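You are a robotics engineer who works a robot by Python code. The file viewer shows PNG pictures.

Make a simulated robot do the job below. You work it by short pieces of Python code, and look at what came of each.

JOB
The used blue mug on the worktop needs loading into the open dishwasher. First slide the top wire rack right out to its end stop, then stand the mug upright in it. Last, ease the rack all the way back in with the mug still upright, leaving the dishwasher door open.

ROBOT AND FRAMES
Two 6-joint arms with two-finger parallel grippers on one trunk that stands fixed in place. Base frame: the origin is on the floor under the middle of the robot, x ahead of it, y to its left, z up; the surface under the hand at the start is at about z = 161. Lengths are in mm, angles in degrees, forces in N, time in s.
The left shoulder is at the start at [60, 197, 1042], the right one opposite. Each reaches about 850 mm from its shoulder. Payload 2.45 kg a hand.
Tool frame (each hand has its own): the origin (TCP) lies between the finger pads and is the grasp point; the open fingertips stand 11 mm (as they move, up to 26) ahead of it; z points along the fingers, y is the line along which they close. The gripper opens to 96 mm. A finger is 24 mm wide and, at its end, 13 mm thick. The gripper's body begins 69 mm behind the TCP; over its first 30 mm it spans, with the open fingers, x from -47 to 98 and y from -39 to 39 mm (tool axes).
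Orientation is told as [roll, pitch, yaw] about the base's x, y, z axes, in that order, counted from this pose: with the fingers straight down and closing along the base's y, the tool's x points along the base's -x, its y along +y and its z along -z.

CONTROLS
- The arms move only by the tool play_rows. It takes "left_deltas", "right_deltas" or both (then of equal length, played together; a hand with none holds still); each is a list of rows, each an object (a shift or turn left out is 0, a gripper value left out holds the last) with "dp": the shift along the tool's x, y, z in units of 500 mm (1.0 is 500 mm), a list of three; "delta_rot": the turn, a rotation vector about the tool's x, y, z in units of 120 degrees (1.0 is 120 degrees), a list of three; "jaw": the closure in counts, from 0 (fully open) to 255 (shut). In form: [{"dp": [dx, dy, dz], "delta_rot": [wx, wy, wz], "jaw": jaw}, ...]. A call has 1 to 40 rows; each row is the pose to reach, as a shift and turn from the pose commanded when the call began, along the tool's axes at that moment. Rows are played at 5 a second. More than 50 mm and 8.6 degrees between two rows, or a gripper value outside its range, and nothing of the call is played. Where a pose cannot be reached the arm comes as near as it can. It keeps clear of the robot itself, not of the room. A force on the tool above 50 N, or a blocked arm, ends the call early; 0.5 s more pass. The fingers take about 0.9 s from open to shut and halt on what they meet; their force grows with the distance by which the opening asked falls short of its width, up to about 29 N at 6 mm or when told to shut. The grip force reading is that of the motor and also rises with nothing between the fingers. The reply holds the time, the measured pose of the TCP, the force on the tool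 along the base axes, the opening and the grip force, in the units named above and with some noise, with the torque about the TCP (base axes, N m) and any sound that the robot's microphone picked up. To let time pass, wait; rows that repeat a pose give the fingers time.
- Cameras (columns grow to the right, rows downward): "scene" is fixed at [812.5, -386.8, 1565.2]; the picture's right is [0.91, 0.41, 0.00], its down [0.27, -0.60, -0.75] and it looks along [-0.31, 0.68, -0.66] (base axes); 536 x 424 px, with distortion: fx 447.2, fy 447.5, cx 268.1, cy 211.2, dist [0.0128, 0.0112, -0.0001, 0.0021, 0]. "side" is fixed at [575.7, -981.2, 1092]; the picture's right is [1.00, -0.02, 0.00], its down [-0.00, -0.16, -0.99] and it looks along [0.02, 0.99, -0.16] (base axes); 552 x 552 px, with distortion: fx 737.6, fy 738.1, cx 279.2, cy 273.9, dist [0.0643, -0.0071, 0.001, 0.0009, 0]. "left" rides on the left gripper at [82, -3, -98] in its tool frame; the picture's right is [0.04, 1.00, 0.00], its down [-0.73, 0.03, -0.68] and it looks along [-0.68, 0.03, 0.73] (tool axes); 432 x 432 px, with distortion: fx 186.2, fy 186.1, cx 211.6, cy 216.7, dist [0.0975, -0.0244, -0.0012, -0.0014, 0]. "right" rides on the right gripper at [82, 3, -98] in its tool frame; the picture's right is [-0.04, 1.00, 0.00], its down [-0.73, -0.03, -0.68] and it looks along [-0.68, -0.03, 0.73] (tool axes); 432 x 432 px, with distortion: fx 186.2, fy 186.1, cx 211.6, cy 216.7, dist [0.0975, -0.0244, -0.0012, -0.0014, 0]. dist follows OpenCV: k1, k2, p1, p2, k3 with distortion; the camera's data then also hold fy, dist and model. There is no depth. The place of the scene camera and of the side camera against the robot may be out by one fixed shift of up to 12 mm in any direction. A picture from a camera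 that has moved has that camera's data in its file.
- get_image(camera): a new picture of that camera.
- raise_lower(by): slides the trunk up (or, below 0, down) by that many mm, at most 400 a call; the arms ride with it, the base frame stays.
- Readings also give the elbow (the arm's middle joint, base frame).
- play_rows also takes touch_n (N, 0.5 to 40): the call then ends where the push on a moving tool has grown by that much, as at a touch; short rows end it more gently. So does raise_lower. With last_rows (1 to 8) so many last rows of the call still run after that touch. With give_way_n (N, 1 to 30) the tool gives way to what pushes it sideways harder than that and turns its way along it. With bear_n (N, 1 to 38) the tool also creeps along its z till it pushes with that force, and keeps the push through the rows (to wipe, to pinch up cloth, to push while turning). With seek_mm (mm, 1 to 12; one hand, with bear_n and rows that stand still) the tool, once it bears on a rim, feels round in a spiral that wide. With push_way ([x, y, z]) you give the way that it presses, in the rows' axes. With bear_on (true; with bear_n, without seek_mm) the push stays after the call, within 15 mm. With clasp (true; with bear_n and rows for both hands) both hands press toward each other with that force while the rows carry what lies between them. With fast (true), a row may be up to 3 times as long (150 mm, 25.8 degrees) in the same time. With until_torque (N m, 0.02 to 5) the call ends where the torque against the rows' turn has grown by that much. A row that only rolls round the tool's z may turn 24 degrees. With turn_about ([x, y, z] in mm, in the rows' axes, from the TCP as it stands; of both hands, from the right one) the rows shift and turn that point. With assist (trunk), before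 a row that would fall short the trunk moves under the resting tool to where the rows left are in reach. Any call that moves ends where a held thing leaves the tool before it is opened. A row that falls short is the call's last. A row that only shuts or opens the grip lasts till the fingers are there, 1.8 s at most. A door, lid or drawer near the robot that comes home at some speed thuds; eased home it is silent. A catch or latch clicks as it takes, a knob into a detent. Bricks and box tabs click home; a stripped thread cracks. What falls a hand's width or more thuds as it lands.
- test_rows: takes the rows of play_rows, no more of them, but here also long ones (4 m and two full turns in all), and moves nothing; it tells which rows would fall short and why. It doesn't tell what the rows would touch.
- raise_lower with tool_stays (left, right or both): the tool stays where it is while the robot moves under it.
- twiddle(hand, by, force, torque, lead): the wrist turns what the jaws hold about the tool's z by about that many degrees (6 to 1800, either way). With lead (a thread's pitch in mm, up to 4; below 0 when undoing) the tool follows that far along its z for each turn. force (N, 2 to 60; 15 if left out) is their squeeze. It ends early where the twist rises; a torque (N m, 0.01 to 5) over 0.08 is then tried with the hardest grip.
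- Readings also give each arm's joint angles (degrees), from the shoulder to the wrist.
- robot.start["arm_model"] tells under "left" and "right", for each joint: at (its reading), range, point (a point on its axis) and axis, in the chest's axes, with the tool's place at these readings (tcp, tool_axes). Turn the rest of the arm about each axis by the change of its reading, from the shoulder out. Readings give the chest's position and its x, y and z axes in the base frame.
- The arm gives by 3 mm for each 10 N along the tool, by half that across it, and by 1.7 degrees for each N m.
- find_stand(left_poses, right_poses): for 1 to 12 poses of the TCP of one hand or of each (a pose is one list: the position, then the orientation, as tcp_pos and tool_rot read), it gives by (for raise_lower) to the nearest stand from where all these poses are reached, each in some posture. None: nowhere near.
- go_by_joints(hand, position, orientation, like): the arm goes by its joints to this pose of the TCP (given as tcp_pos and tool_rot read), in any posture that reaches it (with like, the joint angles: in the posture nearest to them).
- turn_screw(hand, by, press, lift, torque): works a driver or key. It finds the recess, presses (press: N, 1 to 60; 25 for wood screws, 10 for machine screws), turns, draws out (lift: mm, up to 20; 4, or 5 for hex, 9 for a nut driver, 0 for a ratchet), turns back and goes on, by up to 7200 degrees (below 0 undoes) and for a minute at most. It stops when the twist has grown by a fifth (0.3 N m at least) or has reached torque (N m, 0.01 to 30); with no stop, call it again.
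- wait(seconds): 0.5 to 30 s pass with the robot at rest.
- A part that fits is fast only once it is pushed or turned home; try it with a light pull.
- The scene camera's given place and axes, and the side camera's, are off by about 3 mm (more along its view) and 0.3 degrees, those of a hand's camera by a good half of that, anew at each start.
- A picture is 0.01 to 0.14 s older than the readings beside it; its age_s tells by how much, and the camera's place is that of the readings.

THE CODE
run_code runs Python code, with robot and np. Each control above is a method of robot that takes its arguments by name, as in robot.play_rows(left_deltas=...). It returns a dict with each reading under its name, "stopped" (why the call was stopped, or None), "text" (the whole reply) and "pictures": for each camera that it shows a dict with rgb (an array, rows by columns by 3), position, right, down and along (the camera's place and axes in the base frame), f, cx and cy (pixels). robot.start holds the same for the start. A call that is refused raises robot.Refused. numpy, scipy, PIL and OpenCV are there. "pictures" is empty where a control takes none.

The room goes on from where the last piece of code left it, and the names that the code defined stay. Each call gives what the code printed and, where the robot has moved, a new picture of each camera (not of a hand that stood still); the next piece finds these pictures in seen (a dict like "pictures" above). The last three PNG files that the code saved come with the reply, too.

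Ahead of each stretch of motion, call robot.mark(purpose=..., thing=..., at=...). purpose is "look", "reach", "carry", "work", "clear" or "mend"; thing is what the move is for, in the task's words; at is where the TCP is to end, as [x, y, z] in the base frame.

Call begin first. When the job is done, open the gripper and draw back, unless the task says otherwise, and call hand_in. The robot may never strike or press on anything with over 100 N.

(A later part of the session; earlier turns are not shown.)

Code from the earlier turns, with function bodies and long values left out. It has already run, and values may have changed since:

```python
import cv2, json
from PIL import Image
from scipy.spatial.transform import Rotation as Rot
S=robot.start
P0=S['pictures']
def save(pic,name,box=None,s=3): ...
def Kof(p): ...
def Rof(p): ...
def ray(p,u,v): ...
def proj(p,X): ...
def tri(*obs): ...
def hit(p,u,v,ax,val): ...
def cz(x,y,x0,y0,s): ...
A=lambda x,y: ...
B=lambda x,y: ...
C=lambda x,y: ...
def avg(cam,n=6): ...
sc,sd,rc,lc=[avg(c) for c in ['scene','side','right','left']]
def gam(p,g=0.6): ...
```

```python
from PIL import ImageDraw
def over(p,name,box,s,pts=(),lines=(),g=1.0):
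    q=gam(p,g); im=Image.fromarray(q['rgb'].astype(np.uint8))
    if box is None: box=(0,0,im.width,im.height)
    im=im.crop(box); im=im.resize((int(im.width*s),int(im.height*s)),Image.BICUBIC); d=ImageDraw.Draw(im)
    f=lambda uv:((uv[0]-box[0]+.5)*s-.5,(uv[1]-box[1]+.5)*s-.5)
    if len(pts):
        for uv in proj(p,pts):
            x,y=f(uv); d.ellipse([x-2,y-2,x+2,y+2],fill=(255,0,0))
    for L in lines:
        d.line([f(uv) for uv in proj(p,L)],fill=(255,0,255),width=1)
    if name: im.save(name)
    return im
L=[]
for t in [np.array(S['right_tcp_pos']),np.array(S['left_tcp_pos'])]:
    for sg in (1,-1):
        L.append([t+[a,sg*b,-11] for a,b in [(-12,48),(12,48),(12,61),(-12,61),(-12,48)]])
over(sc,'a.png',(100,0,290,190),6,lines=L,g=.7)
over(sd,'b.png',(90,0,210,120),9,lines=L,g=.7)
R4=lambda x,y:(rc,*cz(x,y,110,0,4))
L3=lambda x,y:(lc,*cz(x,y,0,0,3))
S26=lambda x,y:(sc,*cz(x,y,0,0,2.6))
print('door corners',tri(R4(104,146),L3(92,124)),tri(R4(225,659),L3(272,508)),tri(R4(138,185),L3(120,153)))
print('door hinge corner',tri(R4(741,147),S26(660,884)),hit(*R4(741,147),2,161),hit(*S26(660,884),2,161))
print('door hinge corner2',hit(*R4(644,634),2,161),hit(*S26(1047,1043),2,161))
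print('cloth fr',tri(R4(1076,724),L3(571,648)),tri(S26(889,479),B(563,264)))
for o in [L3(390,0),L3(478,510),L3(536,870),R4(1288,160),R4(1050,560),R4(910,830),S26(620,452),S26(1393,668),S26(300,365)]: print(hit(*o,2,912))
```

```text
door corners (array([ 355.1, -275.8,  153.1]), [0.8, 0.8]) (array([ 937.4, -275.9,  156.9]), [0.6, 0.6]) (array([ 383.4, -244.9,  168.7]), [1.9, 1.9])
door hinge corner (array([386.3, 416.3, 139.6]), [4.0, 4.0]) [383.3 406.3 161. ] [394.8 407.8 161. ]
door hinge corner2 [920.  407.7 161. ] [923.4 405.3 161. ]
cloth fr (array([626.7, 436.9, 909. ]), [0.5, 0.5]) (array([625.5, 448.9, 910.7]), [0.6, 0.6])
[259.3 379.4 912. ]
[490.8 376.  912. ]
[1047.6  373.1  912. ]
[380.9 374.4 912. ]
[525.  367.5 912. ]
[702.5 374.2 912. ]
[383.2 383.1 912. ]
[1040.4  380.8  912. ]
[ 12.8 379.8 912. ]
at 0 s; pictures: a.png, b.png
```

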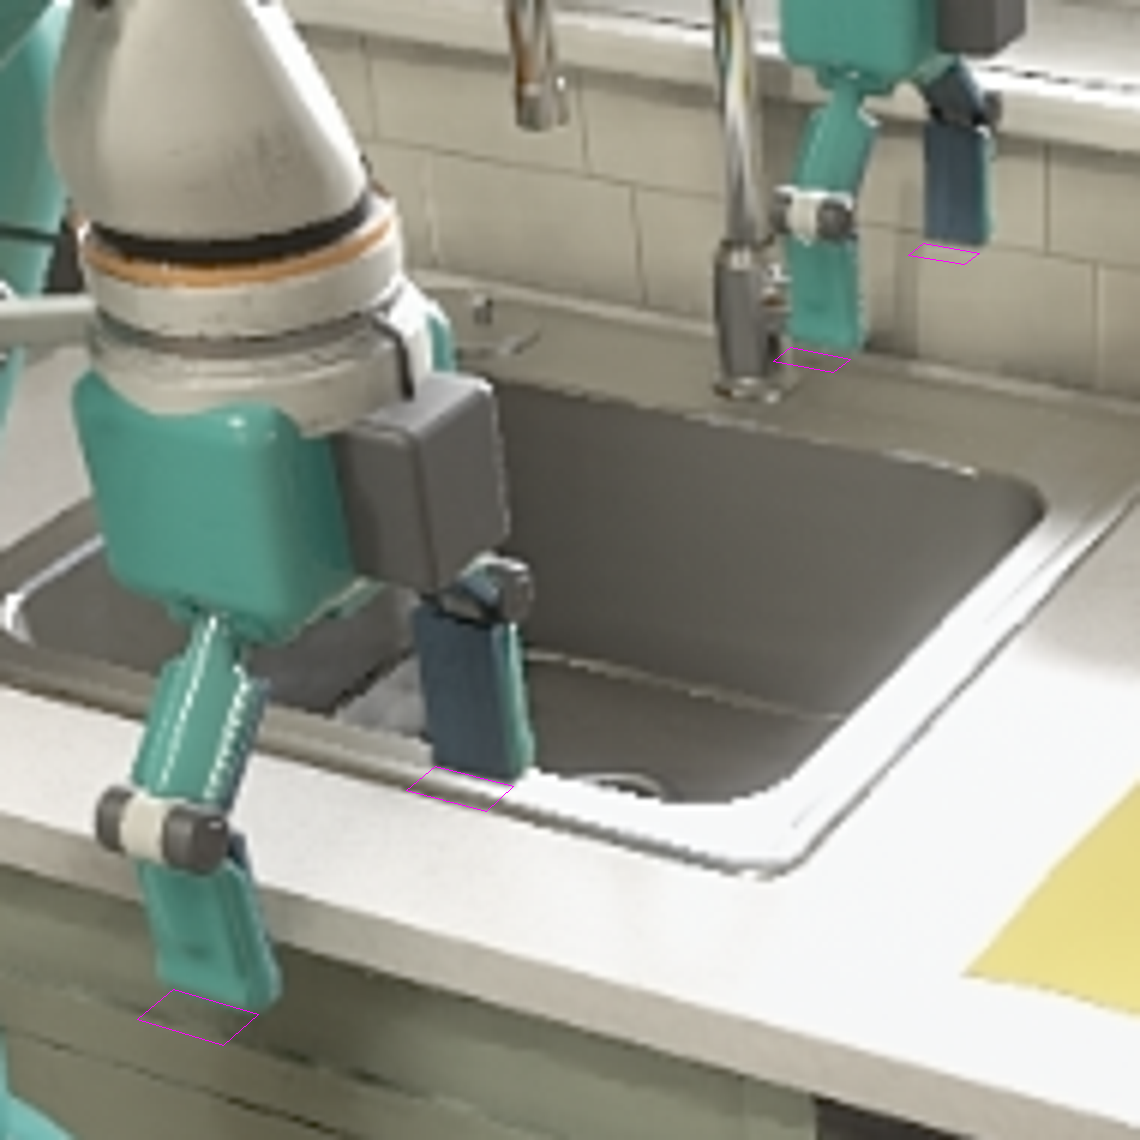

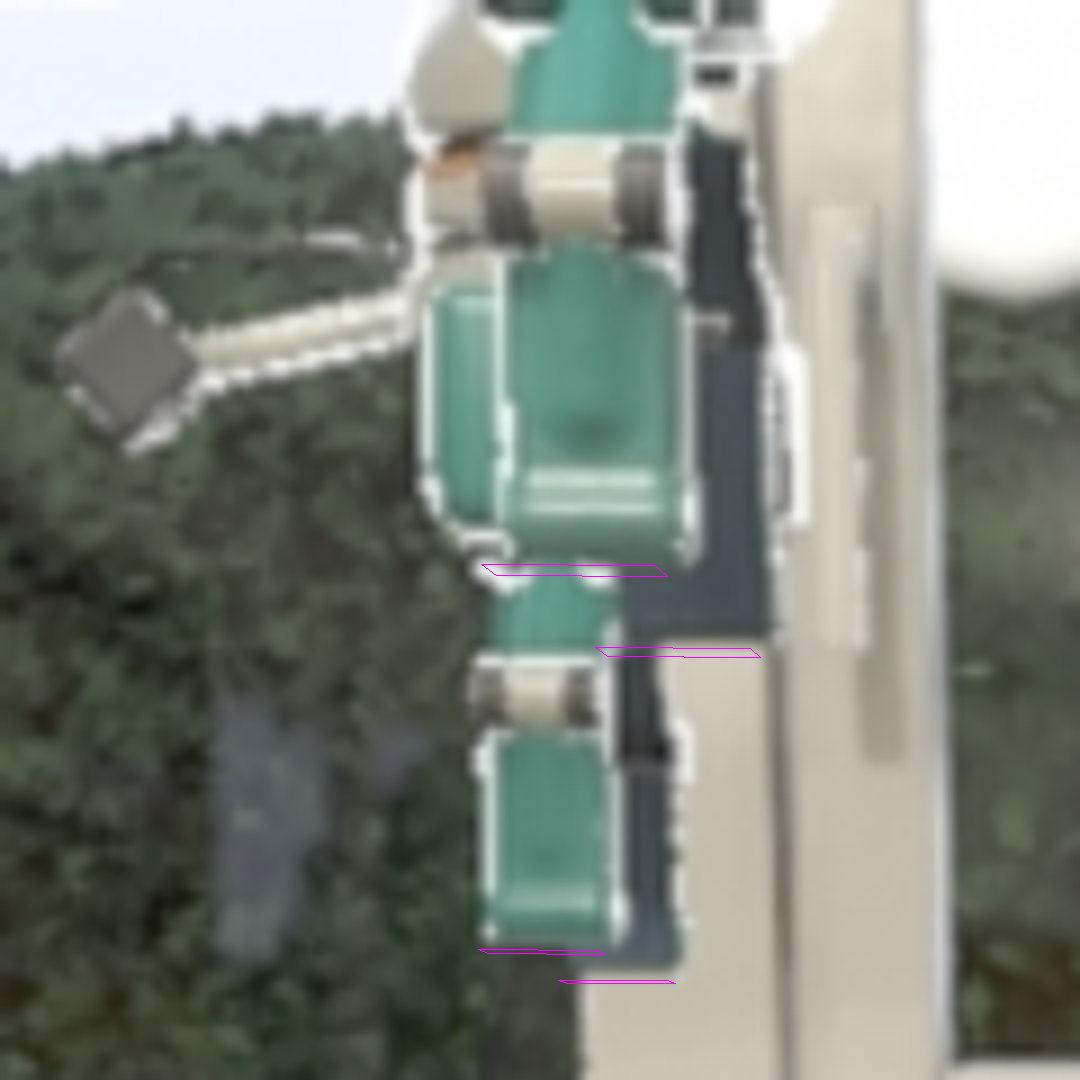

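```python
SH=np.array([2.5,10.5,2.0])
def fix(p):
    q=dict(p); q['position']=np.array(p['position'])-SH; return q
sc,sd=fix(sc),fix(sd)
from scipy.optimize import least_squares
AM=S['arm_model']
def fk(q,hand='left',cz_=1040.):
    m=AM[hand]; R=np.eye(3); t=np.zeros(3); pts=[]
    for i in range(7):
        p=np.array(m['point'][i]); pts.append(R@p+t)
        a=np.array(m['axis'][i])
        if np.linalg.norm(a)<.5: continue
        Ri=Rot.from_rotvec(a/np.linalg.norm(a)*np.radians(q[i]-m['at'][i])).as_matrix()
        t=t+R@(p-Ri@p); R=R@Ri
    off=np.array([0.4,0,cz_])
    return np.array(pts)+off, R@np.array(m['tcp'])+t+off, R@np.array(m['tool_axes']).T
R0=np.diag([-1.,1,-1])
def Rt(rpy): return Rot.from_euler('xyz',rpy,degrees=True).as_matrix()@R0
def rpy_of(R): return Rot.from_matrix(R@R0.T).as_euler('xyz',degrees=True)
idx=[0,1,3,4,5,6]
def ik(p,R,q0,hand='left',cz_=1040.):
    rg=np.array(AM[hand]['range'])[idx]
    def f(x):
        q=np.zeros(7);q[idx]=x;_,t,Rr=fk(q,hand,cz_)
        return np.r_[t-p,200*Rot.from_matrix(Rr@R.T).as_rotvec()]
    r=least_squares(f,np.clip(np.array(q0,float)[idx],rg[:,0]+.01,rg[:,1]-.01),bounds=(rg[:,0],rg[:,1]))
    q=np.zeros(7);q[idx]=r.x;return q,np.linalg.norm(r.fun)
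def dtop(P):
    P=np.atleast_2d(P)
    dy=np.maximum(372-P[:,1],0);dz=np.maximum(np.maximum(875-P[:,2],P[:,2]-910),0)
    return np.hypot(dy,dz).min()
def seg(a,b): return np.linspace(a,b,25)
def clear(q,cz_):
    pts,t,R=fk(q,'left',cz_)
    d=pts[5]-pts[4]; d/=np.linalg.norm(d); back=pts[4]+d*((pts[3]-pts[4])@d)
    return [round(dtop(x)) for x in (seg(pts[1],pts[3]),seg(back,pts[5]),seg(pts[3],pts[5]),seg(pts[5],t))],pts
q0=np.array(S['left_joint angles'])
for cz_ in (1040,940,860):
  for x in (530,575,620):
    for tilt in (50,60,70,80):
        q,e=ik(np.array([x,487,584.]),Rt([tilt,0,0]),[20,60,0,40,-70,80,0],cz_=cz_)
        c,pts=clear(q,cz_)
        q2,e2=ik(np.array([x,487-420,584.]),Rt([tilt,0,0]),q,cz_=cz_)
        print(cz_,x,tilt,q.round(),round(e),c,pts[3].round(),'|',q2.round(),round(e2))
```

```text
1040 530 50 [  25.   90.    0.   57. -100.   60.   55.] 0 [73, 39, 53, 158] [363. 319. 960.] | [-20. 118.   0.  23. -62.  84.  53.] 12
1040 530 60 [  24.   97.    0.   50. -105.   69.   57.] 0 [76, 58, 74, 196] [360. 298. 926.] | [-21. 118.   0.  27. -67.  87.  57.] 32
1040 530 70 [  24.  106.    0.   37. -109.   76.   55.] 0 [99, 81, 99, 234] [346. 273. 880.] | [-22. 118.   0.  30. -72.  90.  60.] 52
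1040 530 80 [  24.  118.    0.   16. -115.   79.   49.] 7 [139, 117, 141, 261] [314. 240. 825.] | [-23. 118.   0.  34. -76.  94.  62.] 74
1040 575 50 [ 23. 100.   0.  32. -89.  60.  37.] 0 [86, 64, 79, 158] [358. 286. 912.] | [-19. 118.   0.  18. -64.  81.  49.] 34
1040 575 60 [ 22. 112.   0.  13. -95.  65.  34.] 3 [123, 103, 123, 194] [336. 250. 856.] | [-20. 118.   0.  22. -70.  84.  52.] 52
1040 575 70 [  22.  115.    0.   13. -105.   69.   40.] 15 [134, 113, 134, 222] [328. 242. 842.] | [-21. 118.   0.  26. -75.  87.  55.] 71
1040 575 80 [  23.  117.    0.   13. -114.   74.   45.] 30 [141, 120, 143, 243] [319. 237. 830.] | [-21. 118.   0.  29. -80.  91.  57.] 91
1040 620 50 [ 22. 107.   0.  13. -83.  57.  25.] 21 [110, 84, 101, 148] [347. 262. 877.] | [-17. 118.   0.  14. -65.  77.  45.] 57
1040 620 60 [ 22. 110.   0.  13. -94.  61.  32.] 30 [121, 100, 119, 178] [341. 251. 865.] | [-18. 118.   0.  18. -72.  80.  48.] 74
1040 620 70 [  22.  113.    0.   13. -104.   65.   38.] 41 [131, 111, 131, 205] [334. 243. 852.] | [-19. 118.   0.  22. -78.  83.  51.] 91
1040 620 80 [  22.  115.    0.   13. -113.   69.   43.] 54 [138, 117, 139, 226] [327. 238. 841.] | [-20. 118.   0.  25. -83.  87.  53.] 109
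940 530 50 [ 22.  73.   0.  77. -98.  62.  58.] 0 [64, 29, 41, 158] [367. 334. 962.] | [-24.  99.   0.  47. -59.  86.  59.] 0
940 530 60 [  21.   78.    0.   74. -104.   72.   62.] 0 [58, 41, 54, 196] [373. 320. 934.] | [-25. 112.   0.  25. -65.  99.  51.] 0
940 530 70 [  20.   84.    0.   68. -108.   81.   64.] 0 [66, 50, 66, 234] [376. 306. 901.] | [-26. 118.   0.  18. -72. 105.  48.] 14
940 530 80 [  21.   91.    0.   60. -113.   89.   63.] 0 [80, 63, 80, 267] [373. 293. 862.] | [-26. 118.   0.  23. -77. 108.  51.] 31
940 575 50 [ 20.  78.   0.  61. -91.  62.  46.] 0 [61, 43, 56, 158] [375. 315. 933.] | [-22. 113.   0.  13. -61.  94.  41.] 6
940 575 60 [ 19.  84.   0.  57. -98.  70.  51.] 0 [72, 57, 72, 196] [378. 300. 904.] | [-23. 115.   0.  13. -68.  97.  43.] 21
940 575 70 [  19.   91.    0.   50. -105.   78.   52.] 0 [89, 72, 89, 234] [377. 284. 868.] | [-24. 118.   0.  13. -75. 100.  43.] 37
940 575 80 [  19.  100.    0.   37. -111.   85.   50.] 0 [120, 97, 120, 267] [367. 265. 820.] | [-24. 118.   0.  18. -81. 103.  46.] 52
940 620 50 [ 18.  89.   0.  36. -83.  64.  30.] 0 [85, 66, 82, 158] [378. 287. 879.] | [-21. 111.   0.  13. -63.  88.  39.] 31
940 620 60 [ 18.  96.   0.  27. -91.  70.  32.] 0 [113, 92, 113, 196] [373. 265. 839.] | [-22. 113.   0.  13. -70.  91.  40.] 46
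940 620 70 [ 17. 106.   0.  13. -99.  74.  30.] 6 [149, 128, 155, 231] [358. 241. 791.] | [-23. 116.   0.  13. -77.  95.  41.] 60
940 620 80 [  18.  109.    0.   13. -109.   77.   35.] 17 [155, 141, 168, 257] [350. 236. 776.] | [-23. 118.   0.  15. -84.  98.  42.] 74
860 530 50 [ 19.  61.   0.  86. -94.  63.  54.] 0 [55, 29, 39, 158] [353. 336. 952.] | [-27.  86.   0.  60. -57.  87.  60.] 0
860 530 60 [  18.   66.    0.   84. -100.   73.   60.] 0 [51, 38, 50, 196] [364. 324. 928.] | [-28.  94.   0.  49. -62.  98.  58.] 0
860 530 70 [  17.   71.    0.   81. -105.   82.   63.] 0 [58, 43, 58, 234] [373. 314. 898.] | [-28. 104.   0.  35. -68. 108.  52.] 0
860 530 80 [  18.   77.    0.   76. -110.   91.   65.] 0 [67, 52, 67, 267] [379. 306. 864.] | [-28. 113.   0.  21. -78. 115.  45.] 7
860 575 50 [ 17.  66.   0.  71. -88.  64.  44.] 0 [53, 39, 51, 158] [367. 321. 924.] | [-25.  95.   0.  37. -59.  94.  47.] 0
860 575 60 [ 16.  71.   0.  70. -96.  72.  50.] 0 [63, 49, 63, 196] [375. 309. 901.] | [-26. 109.   0.  13. -67. 105.  38.] 4
860 575 70 [  16.   77.    0.   66. -103.   81.   54.] 0 [75, 60, 75, 234] [381. 297. 871.] | [-26. 112.   0.  13. -75. 108.  38.] 17
860 575 80 [  16.   83.    0.   60. -109.   89.   55.] 0 [93, 73, 93, 267] [383. 287. 836.] | [-26. 115.   0.  13. -82. 111.  37.] 30
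860 620 50 [ 16.  74.   0.  52. -82.  66.  32.] 0 [70, 55, 69, 158] [379. 302. 883.] | [-23. 105.   0.  13. -62.  96.  34.] 17
860 620 60 [ 15.  79.   0.  50. -92.  72.  38.] 0 [85, 69, 85, 196] [384. 288. 859.] | [-24. 107.   0.  13. -69.  99.  35.] 29
860 620 70 [ 15.  85.   0.  45. -99.  79.  41.] 0 [109, 86, 109, 234] [386. 275. 826.] | [-25. 110.   0.  13. -77. 102.  36.] 42
860 620 80 [  15.   93.    0.   35. -107.   85.   40.] 0 [146, 120, 146, 267] [381. 259. 782.] | [-25. 113.   0.  13. -85. 105.  35.] 54
at 0 s; pictures: none, as the robot has not moved
```

```python
A6=lambda x,y:(sc,*cz(x,y,250,190,6))
B5=lambda x,y:(sd,*cz(x,y,165,325,5))
for a,b in [((207,341),(235,363)),((292,368),(344,362)),((376,395),(451,361)),((463,424),(559,360)),((553,454),(667,360)),((644,484),(775,360)),((735,513),(883,359)),((829,543),(990,359)),((925,574),(1098,358)),((1022,604),(1205,358))]:
    print('top',tri(A6(*a),B5(*b)))
for a,b in [((289,465),(347,534)),((370,492),(452,533)),((540,549),(666,532)),((716,607),(880,531)),((808,638),(986,530)),((902,670),(1093,530)),((999,703),(1200,530))]:
    print('bot',tri(A6(*a),B5(*b)))
print('rail from right cam',[hit(*R4(*a),2,584) for a in [(1030,220),(962,400),(884,585),(822,725)]])
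print('rail back',hit(*B5(667,75),2,584),hit(*B5(667,209),2,511))
print('cross wires',[hit(*B5(600,v),2,514) for v in (509,459,411,327,290,254)])
print('opening',tri(A(1070,625),B(1088,443)),hit(*B(600,440),1,425),hit(*B(130,600),1,425),hit(*B(1085,600),1,425), tri(A(1122,612),B(1158,380)))
def circ(c,r,n=40): return [np.array(c)+[r*np.cos(a),r*np.sin(a),0] for a in np.linspace(0,2*np.pi,n)]
mug=np.array([651.5,470,1004.])
ML=[circ(mug,39.5),circ(mug-[0,0,94],36)]
ims=[over(sc,None,(320,125,390,195),8,lines=ML),over(sd,None,(260,183,330,253),8,lines=ML),over(lc,None,(165,200,235,270),8,lines=ML),over(rc,None,(362,165,432,235),8,lines=ML)]
W=Image.new('RGB',(1120,1120))
for i,m in enumerate(ims): W.paste(m,(560*(i%2),560*(i//2)))
W.save('a.png')
```

```text
top (array([462.3, 486. , 583.9]), [0.6, 0.6])
top (array([507.9, 486.7, 583.6]), [1.0, 1.0])
top (array([552.5, 486.8, 583.7]), [1.0, 1.0])
top (array([597.8, 486.1, 584. ]), [1.3, 1.3])
top (array([643.2, 486. , 583.6]), [1.7, 1.7])
top (array([688.4, 485.9, 583.4]), [1.8, 1.8])
top (array([733.1, 485.6, 583.9]), [1.4, 1.4])
top (array([777.8, 486.1, 583.6]), [1.3, 1.3])
top (array([822.5, 485.5, 584.1]), [1.0, 1.0])
top (array([866.8, 486.3, 583.8]), [0.5, 0.5])
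bot (array([508.4, 490.3, 507.3]), [1.0, 1.0])
bot (array([552.8, 490.7, 507.1]), [1.3, 1.3])
bot (array([643.3, 491.4, 506.5]), [1.7, 1.7])
bot (array([733.6, 492.4, 506.2]), [1.6, 1.6])
bot (array([778.9, 492.4, 506.3]), [2.1, 2.1])
bot (array([824.4, 492.4, 506.1]), [2.3, 2.3])
bot (array([870. , 492.5, 505.8]), [2.8, 2.8])
rail from right cam [array([423.2, 486.5, 584. ]), array([529.9, 491.6, 584. ]), array([677.4, 491.8, 584. ]), array([830.2, 488. , 584. ])]
rail back [662.8 956.4 584. ] [662.8 949.  511. ]
cross wires [array([614.1, 500.2, 514. ]), array([615.7, 559.6, 514. ]), array([617.4, 621. , 514. ]), array([620.6, 740.3, 514. ]), array([622.2, 798.4, 514. ]), array([623.8, 858.7, 514. ])]
opening (array([927.2, 434.8, 805.2]), [7.4, 7.4]) [644. 425. 811.] [379.9 425.  720.6] [918.6 425.  718.1] (array([951.1, 408.3, 846.9]), [0.7, 0.7])
at 0 s; pictures: a.png
```

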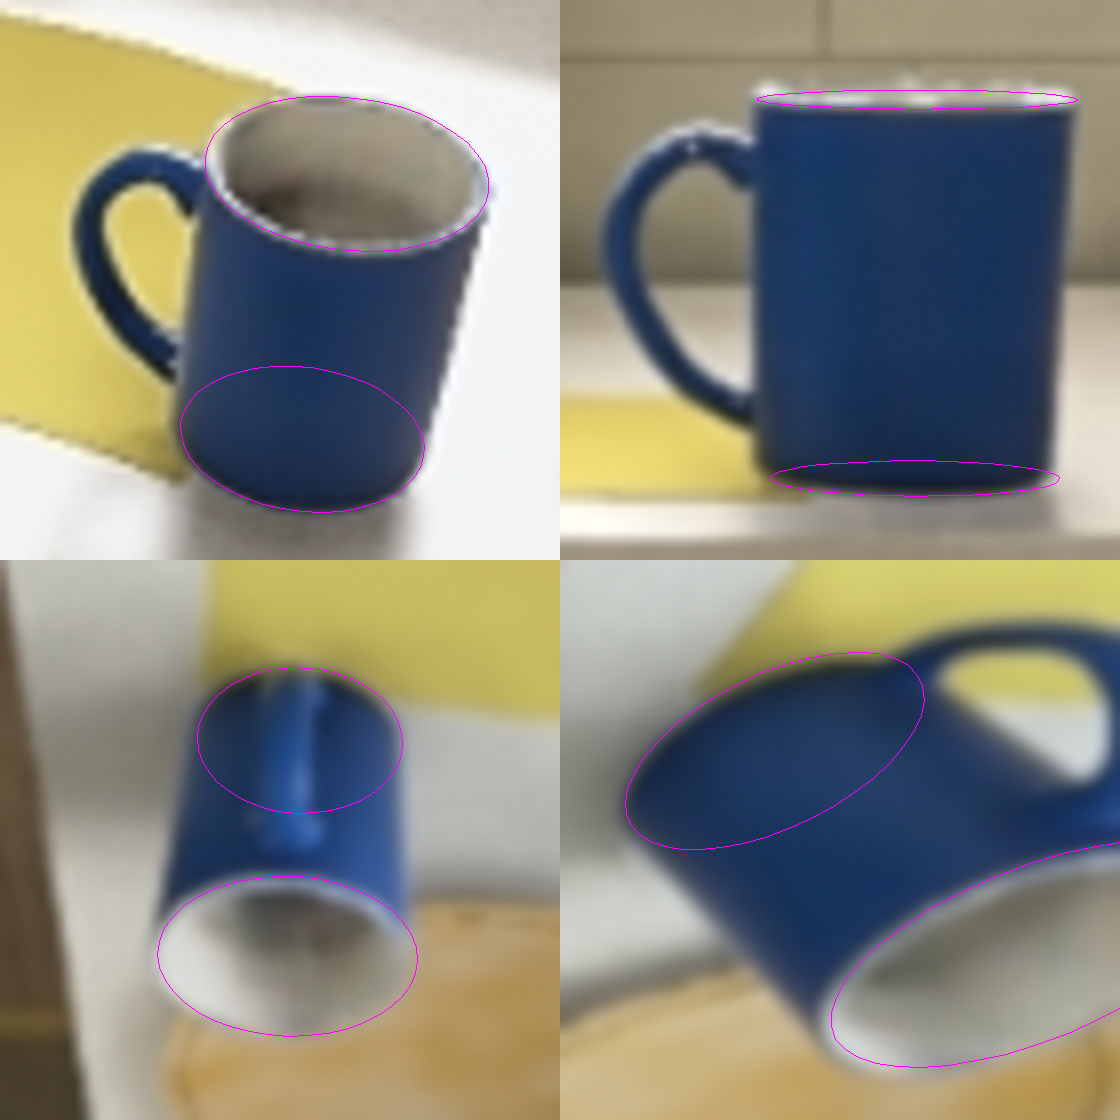

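```python
from scipy.spatial.transform import Slerp
from scipy.special import comb
CMD={'p':np.array(S['left_tcp_pos'],float),'R':Rt(S['left_tool_rot'])}
def rows_of(poses):
    out=[]
    for p,R,j in poses:
        r={'dp':(CMD['R'].T@(np.array(p)-CMD['p'])/500).tolist(),'delta_rot':(np.degrees(Rot.from_matrix(CMD['R'].T@R).as_rotvec())/120).tolist()}
        if j is not None: r['jaw']=int(round(j))
        out.append(r)
    return out
def show(r):
    print('stopped:',r['stopped']); print('\n'.join(l for l in r['text'].split('\n') if not l.startswith('right_') and not l.startswith('chest axes')))
def play(poses,**kw):
    global last
    r=robot.play_rows(left_deltas=rows_of(poses),**kw); last=r
    if r['stopped'] is None: CMD['p']=np.array(poses[-1][0],float);CMD['R']=poses[-1][1]
    else: CMD['p']=np.array(r['left_tcp_pos'],float);CMD['R']=Rt(r['left_tool_rot'])
    show(r); return r
def bez(Pc,t):
    Pc=np.array(Pc,float);n=len(Pc)-1
    return sum(comb(n,i)*t**i*(1-t)**(n-i)*Pc[i] for i in range(n+1))
def sm(t,a=0,b=1):
    t=np.clip((t-a)/(b-a),0,1); return t*t*(3-2*t)
def timed(fn,v=42,w=7,nin=3,nout=4):
    ts=np.linspace(0,1,400);ps=[fn(t) for t in ts]
    ds=[max(np.linalg.norm(ps[i+1][0]-ps[i][0])/v,np.degrees(Rot.from_matrix(ps[i][1].T@ps[i+1][1]).magnitude())/w,1e-6) for i in range(399)]
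    s=np.r_[0,np.cumsum(ds)]
    n=1
    while True:
        wts=np.array([min(1,(i+1)/(nin+1),(n-i)/(nout+1)) for i in range(n)])
        if wts.sum()>=s[-1]: break
        n+=1
    return [fn(float(np.interp(x,s,ts))) for x in np.cumsum(wts)/wts.sum()*s[-1]]
HB=np.array([[x,y,z] for x in (-12,12) for y in (-70,70) for z in (20,-35)]+[[x,y,z] for x in (-50,40) for y in (-42,42) for z in (-69,-130)]+[[105,y,z] for y in (-20,20) for z in (-85,-125)],float)
def check(poses,q,cz_=1040,step=1):
    for i,(p,R,j) in enumerate(poses):
        q,e=ik(np.array(p),R,q,cz_=cz_);c,pts=clear(q,cz_)
        if i%step==0 or i==len(poses)-1: print(i,np.round(p),rpy_of(R).round(),q.round(),round(e),c,'hand',round(dtop(HB@R.T+p)))
    return q
gap2jaw=lambda g:255*(1-g/96)
TILT=70
rail=np.array([530,487.5,584.]);Rg=Rt([TILT,0,0])
pre=rail-75*Rg[:,2]
p0=CMD['p'].copy();sl=Slerp([0,1],Rot.from_matrix([CMD['R'],Rg]))
fn=lambda t:(bez([p0,[440,250,1120],[520,230,900],pre-170*Rg[:,2],pre],t),sl(sm(t,0.15,0.95)).as_matrix(),gap2jaw(40)*sm(t,.3,.8))
path1=timed(fn)
q=check(path1,q0)
print(robot.test_rows(left_deltas=rows_of(path1))['text'])
for trav,tl in [(0,70),(100,64),(200,54),(300,44),(400,35),(450,32)]:
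    q=check([(rail-[0,trav,0],Rt([tl,0,0]),None)],q)
```

```text
0 [ 366.  477. 1183.] [-0. -0. -0.] [ 24.   6.   0.  69. -18.  96. -28.] 0 [219, 465, 433, 273] hand 252
1 [ 373.  459. 1176.] [-0. -0. -0.] [ 22.   5.   0.  73. -18.  94. -24.] 0 [219, 468, 436, 266] hand 246
2 [ 383.  432. 1165.] [-0. -0. -0.] [ 18.   4.   0.  78. -19.  91. -19.] 0 [219, 471, 439, 255] hand 235
3 [ 397.  398. 1146.] [-0. -0. -0.] [ 13.   4.   0.  84. -19.  87. -13.] 0 [219, 458, 441, 236] hand 216
4 [ 411.  367. 1123.] [-0. -0. -0.] [  9.   6.   0.  89. -20.  83.  -7.] 0 [219, 435, 435, 213] hand 193
5 [ 426.  340. 1096.] [ 1. -0. -0.] [  6.   8.   0.  93. -21.  77.  -1.] 0 [219, 409, 409, 188] hand 167
6 [ 440.  317. 1064.] [ 4. -0. -0.] [  2.  11.   0.  98. -25.  72.   5.] 0 [219, 382, 382, 164] hand 139
7 [ 454.  299. 1030.] [ 8. -0. -0.] [ -0.  15.   0. 101. -30.  67.  13.] 0 [219, 355, 355, 140] hand 109
8 [467. 285. 993.] [13. -0. -0.] [ -3.  20.   0. 104. -37.  63.  22.] 0 [219, 328, 328, 120] hand 80
9 [478. 276. 955.] [19. -0. -0.] [ -5.  27.   0. 105. -45.  61.  32.] 0 [219, 304, 304, 106] hand 53
10 [489. 271. 915.] [25. -0. -0.] [ -6.  34.   0. 105. -54.  61.  42.] 0 [219, 284, 284, 101] hand 34
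11 [498. 269. 876.] [32. -0. -0.] [ -7.  43.   0. 104. -62.  62.  52.] 0 [219, 269, 269, 103] hand 33
12 [506. 272. 838.] [39. -0. -0.] [ -6.  51.   0. 101. -69.  66.  59.] 0 [219, 260, 260, 107] hand 35
13 [513. 277. 799.] [46. -0. -0.] [ -5.  60.   0.  96. -75.  70.  65.] 0 [219, 251, 250, 121] hand 51
14 [518. 288. 760.] [53. -0. -0.] [ -4.  69.   0.  90. -80.  75.  69.] 0 [219, 237, 236, 143] hand 76
15 [523. 302. 722.] [59. -0. -0.] [ -1.  78.   0.  83. -85.  80.  70.] 0 [219, 217, 217, 167] hand 98
16 [526. 323. 686.] [64. -0. -0.] [  2.  86.   0.  74. -90.  84.  70.] 0 [202, 193, 194, 192] hand 122
17 [529. 348. 654.] [68. -0. -0.] [  7.  93.   0.  65. -95.  86.  68.] 0 [172, 167, 171, 214] hand 146
18 [530. 373. 633.] [70. -0. -0.] [ 10.  97.   0.  58. -99.  86.  66.] 0 [152, 145, 152, 227] hand 165
19 [530. 394. 620.] [70.  0.  0.] [  13.   99.    0.   55. -102.   84.   64.] 0 [139, 129, 139, 232] hand 178
20 [530. 409. 613.] [70.  0.  0.] [  15.  100.    0.   52. -103.   83.   63.] 0 [130, 119, 130, 234] hand 185
21 [530. 417. 610.] [70.  0.  0.] [  16.  100.    0.   51. -104.   83.   63.] 0 [126, 114, 126, 234] hand 188
every row is in reach
0 [530. 488. 584.] [70.  0.  0.] [  24.  106.    0.   37. -109.   76.   55.] 0 [99, 81, 99, 234] hand 207
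0 [530. 388. 584.] [64.  0.  0.] [ 14. 102.   0.  50. -99.  78.  62.] 0 [140, 128, 140, 255] hand 213
0 [530. 288. 584.] [54.  0.  0.] [  4. 100.   0.  57. -87.  74.  65.] 0 [192, 188, 192, 285] hand 225
0 [530. 188. 584.] [44.  0.  0.] [ -6.  99.   0.  57. -73.  69.  64.] 0 [219, 248, 246, 335] hand 269
0 [530.  88. 584.] [35.  0.  0.] [-15. 103.   0.  49. -60.  66.  60.] 0 [219, 302, 296, 400] hand 332
0 [530.  38. 584.] [32.  0.  0.] [-20. 107.   0.  39. -53.  69.  55.] 0 [219, 327, 321, 438] hand 369
at 0 s; pictures: scene, side
```

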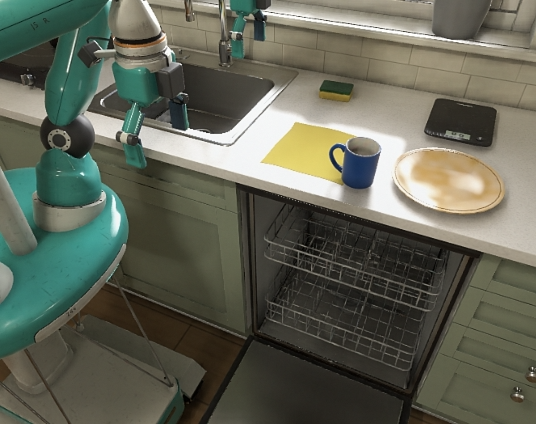

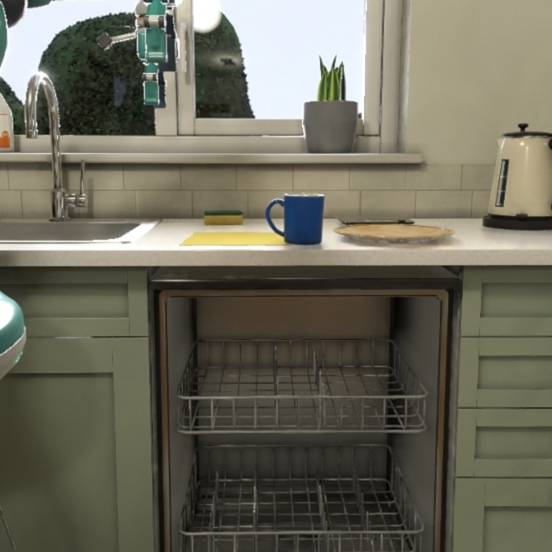

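```python
rt=np.array(S['right_tcp_pos'])
RH=np.array([rt+[x,y,z] for x in (-15,15) for y in (62,72) for z in (-11,10,35)]+[rt+[x,45,z] for x in (-100,-50,0,50) for z in (70,130,220)])
def dright(poses,q):
    o=[]
    for p,R,j in poses:
        q,e=ik(np.array(p),R,q);pts,t,_=fk(q)
        d=pts[5]-pts[4]; d/=np.linalg.norm(d); back=pts[4]+d*((pts[3]-pts[4])@d)
        X=np.r_[seg(back,pts[5]),seg(pts[5],t),seg(pts[1],pts[3])]
        o.append(round(np.linalg.norm(X[:,None]-RH[None],axis=2).min()))
    return o
fn=lambda t:(bez([p0,[460,240,1120],[530,215,900],pre-170*Rg[:,2],pre],t),sl(sm(t,0.22,0.98)).as_matrix(),gap2jaw(40)*sm(t,.1,.6))
path1=timed(fn)
q=check(path1,q0,step=2);print(dright(path1,q0))
print(robot.test_rows(left_deltas=rows_of(path1))['text'])
```

```text
0 [ 367.  478. 1183.] [-0. -0. -0.] [ 24.   6.   0.  69. -18.  96. -28.] 0 [219, 465, 432, 273] hand 253
2 [ 385.  433. 1167.] [-0. -0. -0.] [ 18.   5.   0.  77. -19.  92. -19.] 0 [219, 470, 438, 257] hand 237
4 [ 416.  369. 1129.] [-0. -0. -0.] [  9.   6.   0.  86. -20.  84.  -8.] 0 [219, 441, 439, 219] hand 199
6 [ 446.  317. 1076.] [ 0. -0. -0.] [  4.  11.   0.  94. -21.  74.   2.] 0 [219, 391, 391, 174] hand 146
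8 [ 472.  282. 1008.] [ 5. -0. -0.] [ -0.  19.   0.  99. -28.  64.  13.] 0 [219, 337, 337, 133] hand 87
10 [494. 264. 933.] [15. -0. -0.] [ -4.  31.   0. 102. -43.  58.  31.] 0 [219, 289, 289, 110] hand 42
12 [510. 263. 857.] [29. -0. -0.] [ -5.  45.   0. 101. -60.  59.  50.] 0 [219, 258, 258, 111] hand 39
14 [520. 275. 786.] [42. -0. -0.] [ -4.  60.   0.  95. -74.  67.  63.] 0 [219, 243, 243, 132] hand 65
16 [526. 301. 717.] [56. -0. -0.] [ -1.  77.   0.  83. -84.  77.  69.] 0 [219, 214, 214, 170] hand 100
18 [530. 349. 652.] [67. -0. -0.] [  7.  92.   0.  66. -95.  84.  68.] 0 [171, 165, 169, 213] hand 147
20 [530. 395. 619.] [70. -0. -0.] [  13.   99.    0.   55. -102.   84.   64.] 0 [138, 129, 138, 232] hand 178
22 [530. 417. 610.] [70.  0.  0.] [  16.  100.    0.   51. -104.   83.   63.] 0 [126, 114, 126, 234] hand 188
[310, 309, 307, 283, 251, 224, 199, 173, 146, 120, 103, 97, 95, 96, 102, 112, 143, 188, 234, 266, 287, 298, 303]
every row is in reach
at 0 s; pictures: scene, side
```

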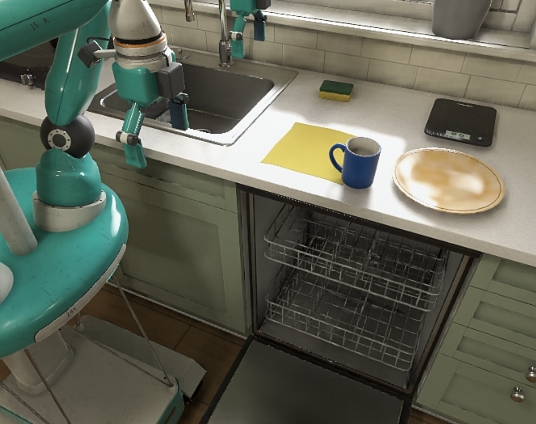

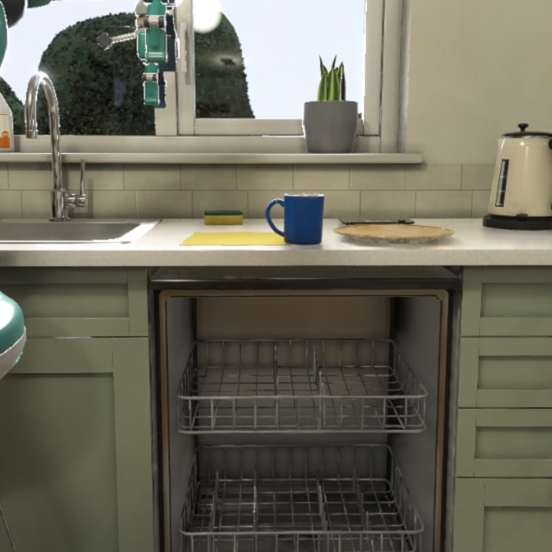

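```python
robot.mark(purpose='reach',thing='top wire rack',at=rail.tolist())
r=play(path1)
```

```text
stopped: None
time_s: 5.6
left_tcp_pos: [529.8, 416.8, 611.1]
left_tool_rot: [69.9, 0.1, 0.0]
left_contact_force: [0.2, 0.8, -0.5]
left_ft_torque: [0.0, 0.0, 0.0]
left_finger_gap: 38.9
left_grip_force: 0.0
left_joint angles: [15.8, 99.6, 0.0, 53.0, -104.1, 82.7, 63.4]
left_elbow: [371.2, 249.6, 930.3]
left joints allow a turn about the tool's z of: [230.0, -110.0]
trunk travel left (down, up): [-517.0, 73.0]
chest position: [0.6, -0.0, 1040.0]
at 6 s; pictures: scene, left, side
```

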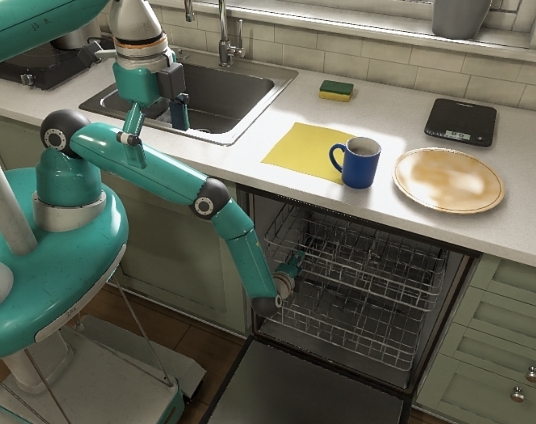

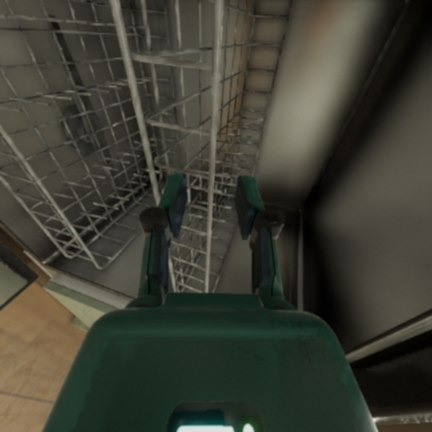

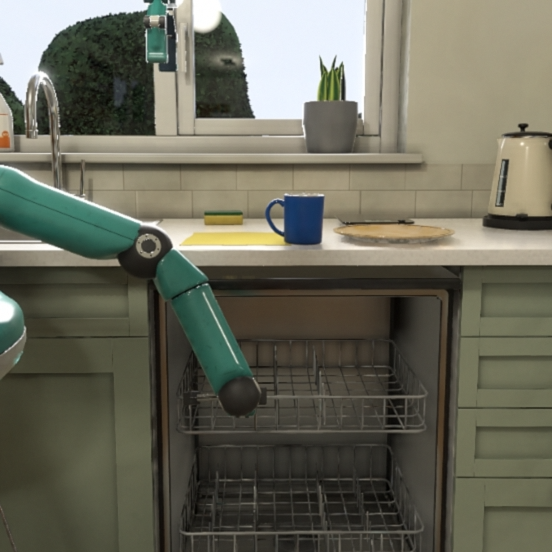

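```python
l1=avg('left',4); r1=avg('right',2); s1=fix(avg('scene',3))
XW=417.5+45*np.arange(11)
def rack_lines(dy=0,yt=487.5):
    L=[np.linspace([410,yt+dy,584],[890,yt+dy,584],30),np.linspace([410,yt+3+dy,507],[890,yt+3+dy,507],30)]
    L+=[np.linspace([x,yt+dy,584],[x,yt+3+dy,512],6) for x in XW]
    return L
over(l1,'a.png',(80,0,330,310),4,lines=rack_lines(),g=.7)
over(r1,'b.png',(150,0,432,280),3.5,g=.7)
for uv in [(219,5),(217,66),(214.5,132),(211,200),(207,285)]:
    o,d=ray(l1,*uv); print(hit(l1,*uv,1,487.5))
```

```text
[436.7 487.5 583.7]
[463.6 487.5 584.1]
[506.8 487.5 584.5]
[582.1 487.5 584.1]
[785.7 487.5 584. ]
at 6 s; pictures: a.png, b.png
```

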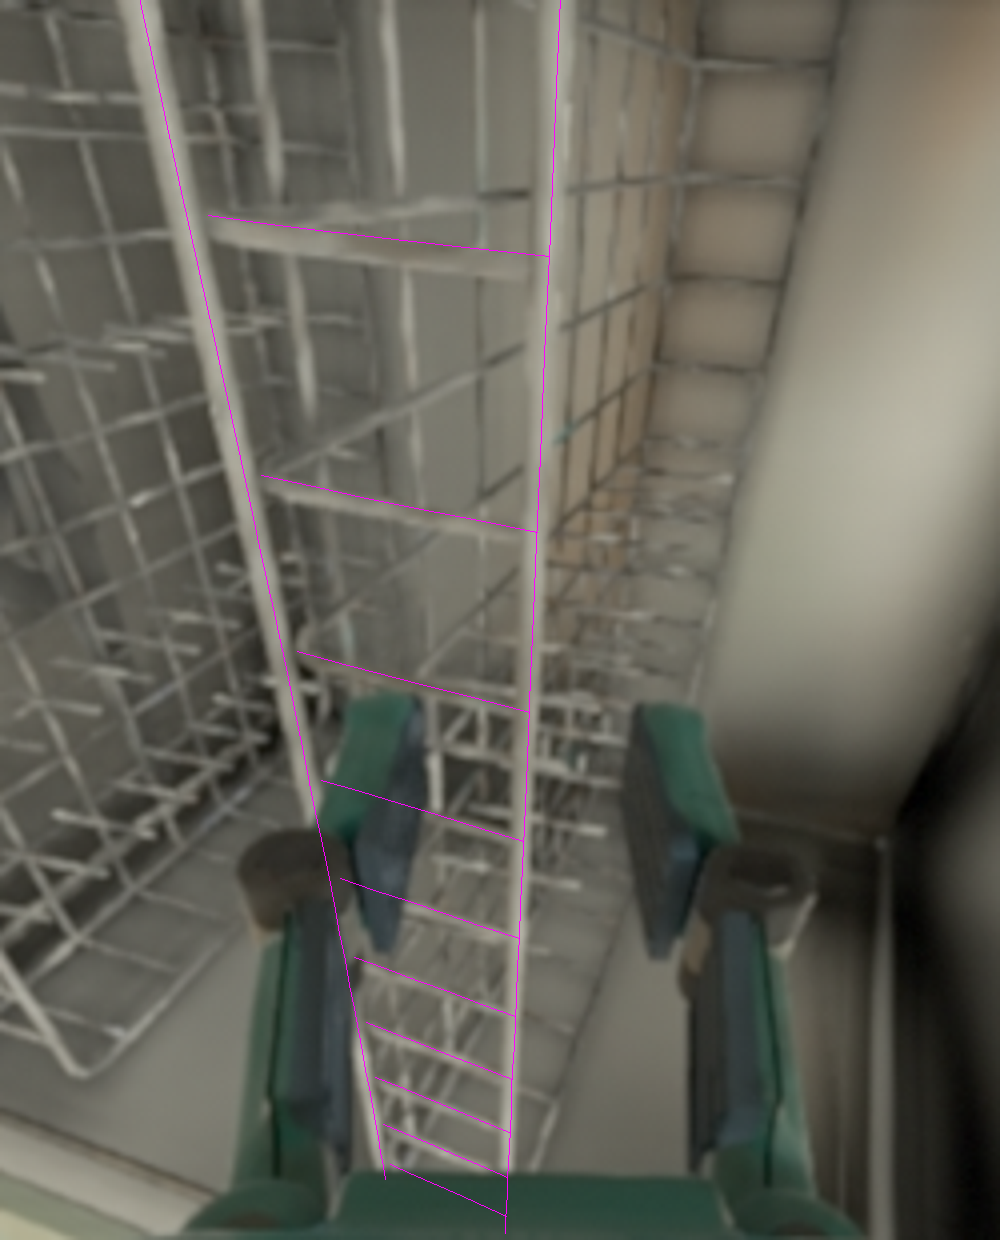

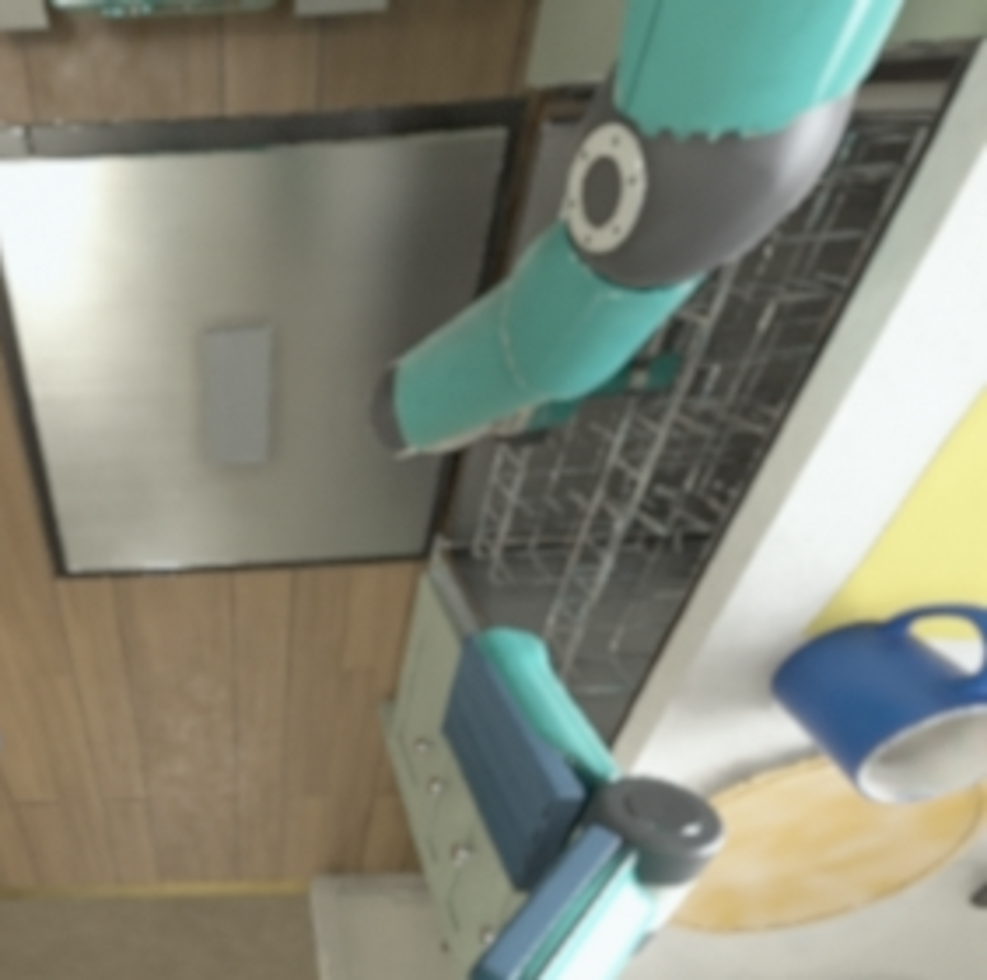

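```python
grip=np.array([530.5,486,583.5])
def line(p1,R1=None,j=None,**kw):
    p0=CMD['p'].copy();Ra=CMD['R'];R1=Ra if R1 is None else R1
    s=Slerp([0,1],Rot.from_matrix([Ra,R1]))
    return timed(lambda t:(p0+(np.array(p1,float)-p0)*t,s(min(1,max(0,t))).as_matrix(),j),**kw)
robot.mark(purpose='reach',thing='top wire rack',at=grip.tolist())
r=play(line(grip,v=10,nin=0,nout=1),touch_n=6)
if r['stopped'] is None:
    r=play([(grip,Rg,255)])
```

```text
stopped: stopped in row 7 (left hand): the force on the tool changed by as much as was asked; the commanded pose now lies on the row's line, as far along as the tool got
time_s: 8.8
left_tcp_pos: [528.0, 469.8, 590.7]
left_tool_rot: [69.8, 0.2, -0.1]
left_contact_force: [-0.2, -1.2, 0.0]
left_ft_torque: [-0.02, -0.02, 0.0]
left_finger_gap: 38.9
left_grip_force: 0.4
left_joint angles: [22.0, 102.9, 0.0, 43.8, -108.6, 77.9, 58.6]
left_elbow: [354.1, 274.5, 902.8]
left joints allow a turn about the tool's z of: [230.0, -110.0]
trunk travel left (down, up): [-517.0, 73.0]
chest position: [0.6, -0.0, 1040.0]
stopped in row 7 (left hand): the force on the tool changed by as much as was asked; the commanded pose now lies on the row's line, as far along as the tool got
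at 9 s; pictures: scene, left, side
```

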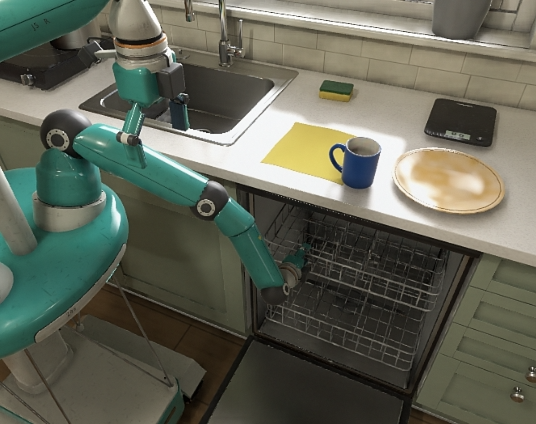

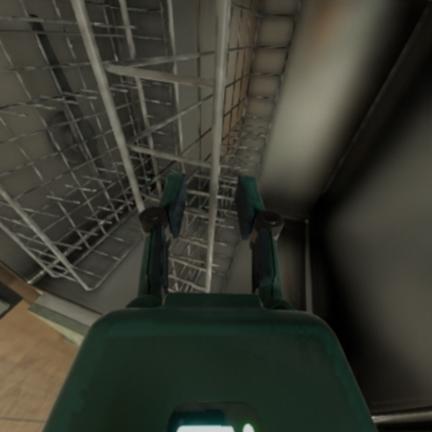

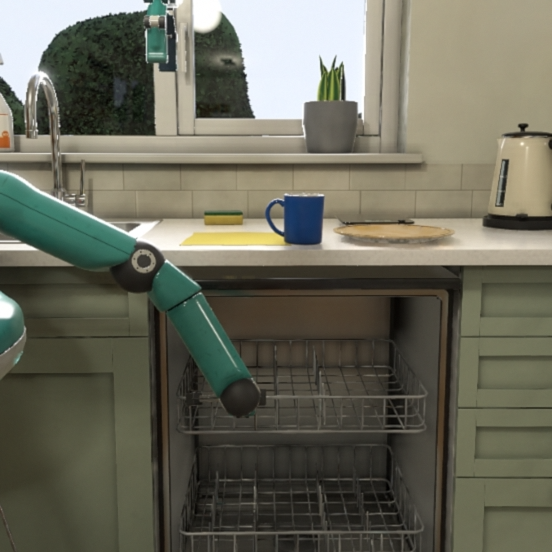

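```python
l2=avg('left',5); r2=avg('right',2); s2=fix(avg('scene',4))
over(l2,'a.png',(90,30,300,310),4.5,g=.6)
over(r2,'b.png',(230,0,432,200),5,g=.7)
over(s2,'c.png',(250,200,350,320),9,g=.6)
rs=[robot.get_image(camera='side') for _ in range(12)]
print(rs[0].keys())
try:
    print(np.mean([x['left_contact_force'] for x in rs],0),np.mean([x['left_ft_torque'] for x in rs],0),np.mean([x['left_tcp_pos'] for x in rs],0))
except Exception as e: print(e)
```

```text
dict_keys(['stopped', 'text', 'taken', 'pictures'])
'left_contact_force'
at 9 s; pictures: a.png, b.png, c.png
```

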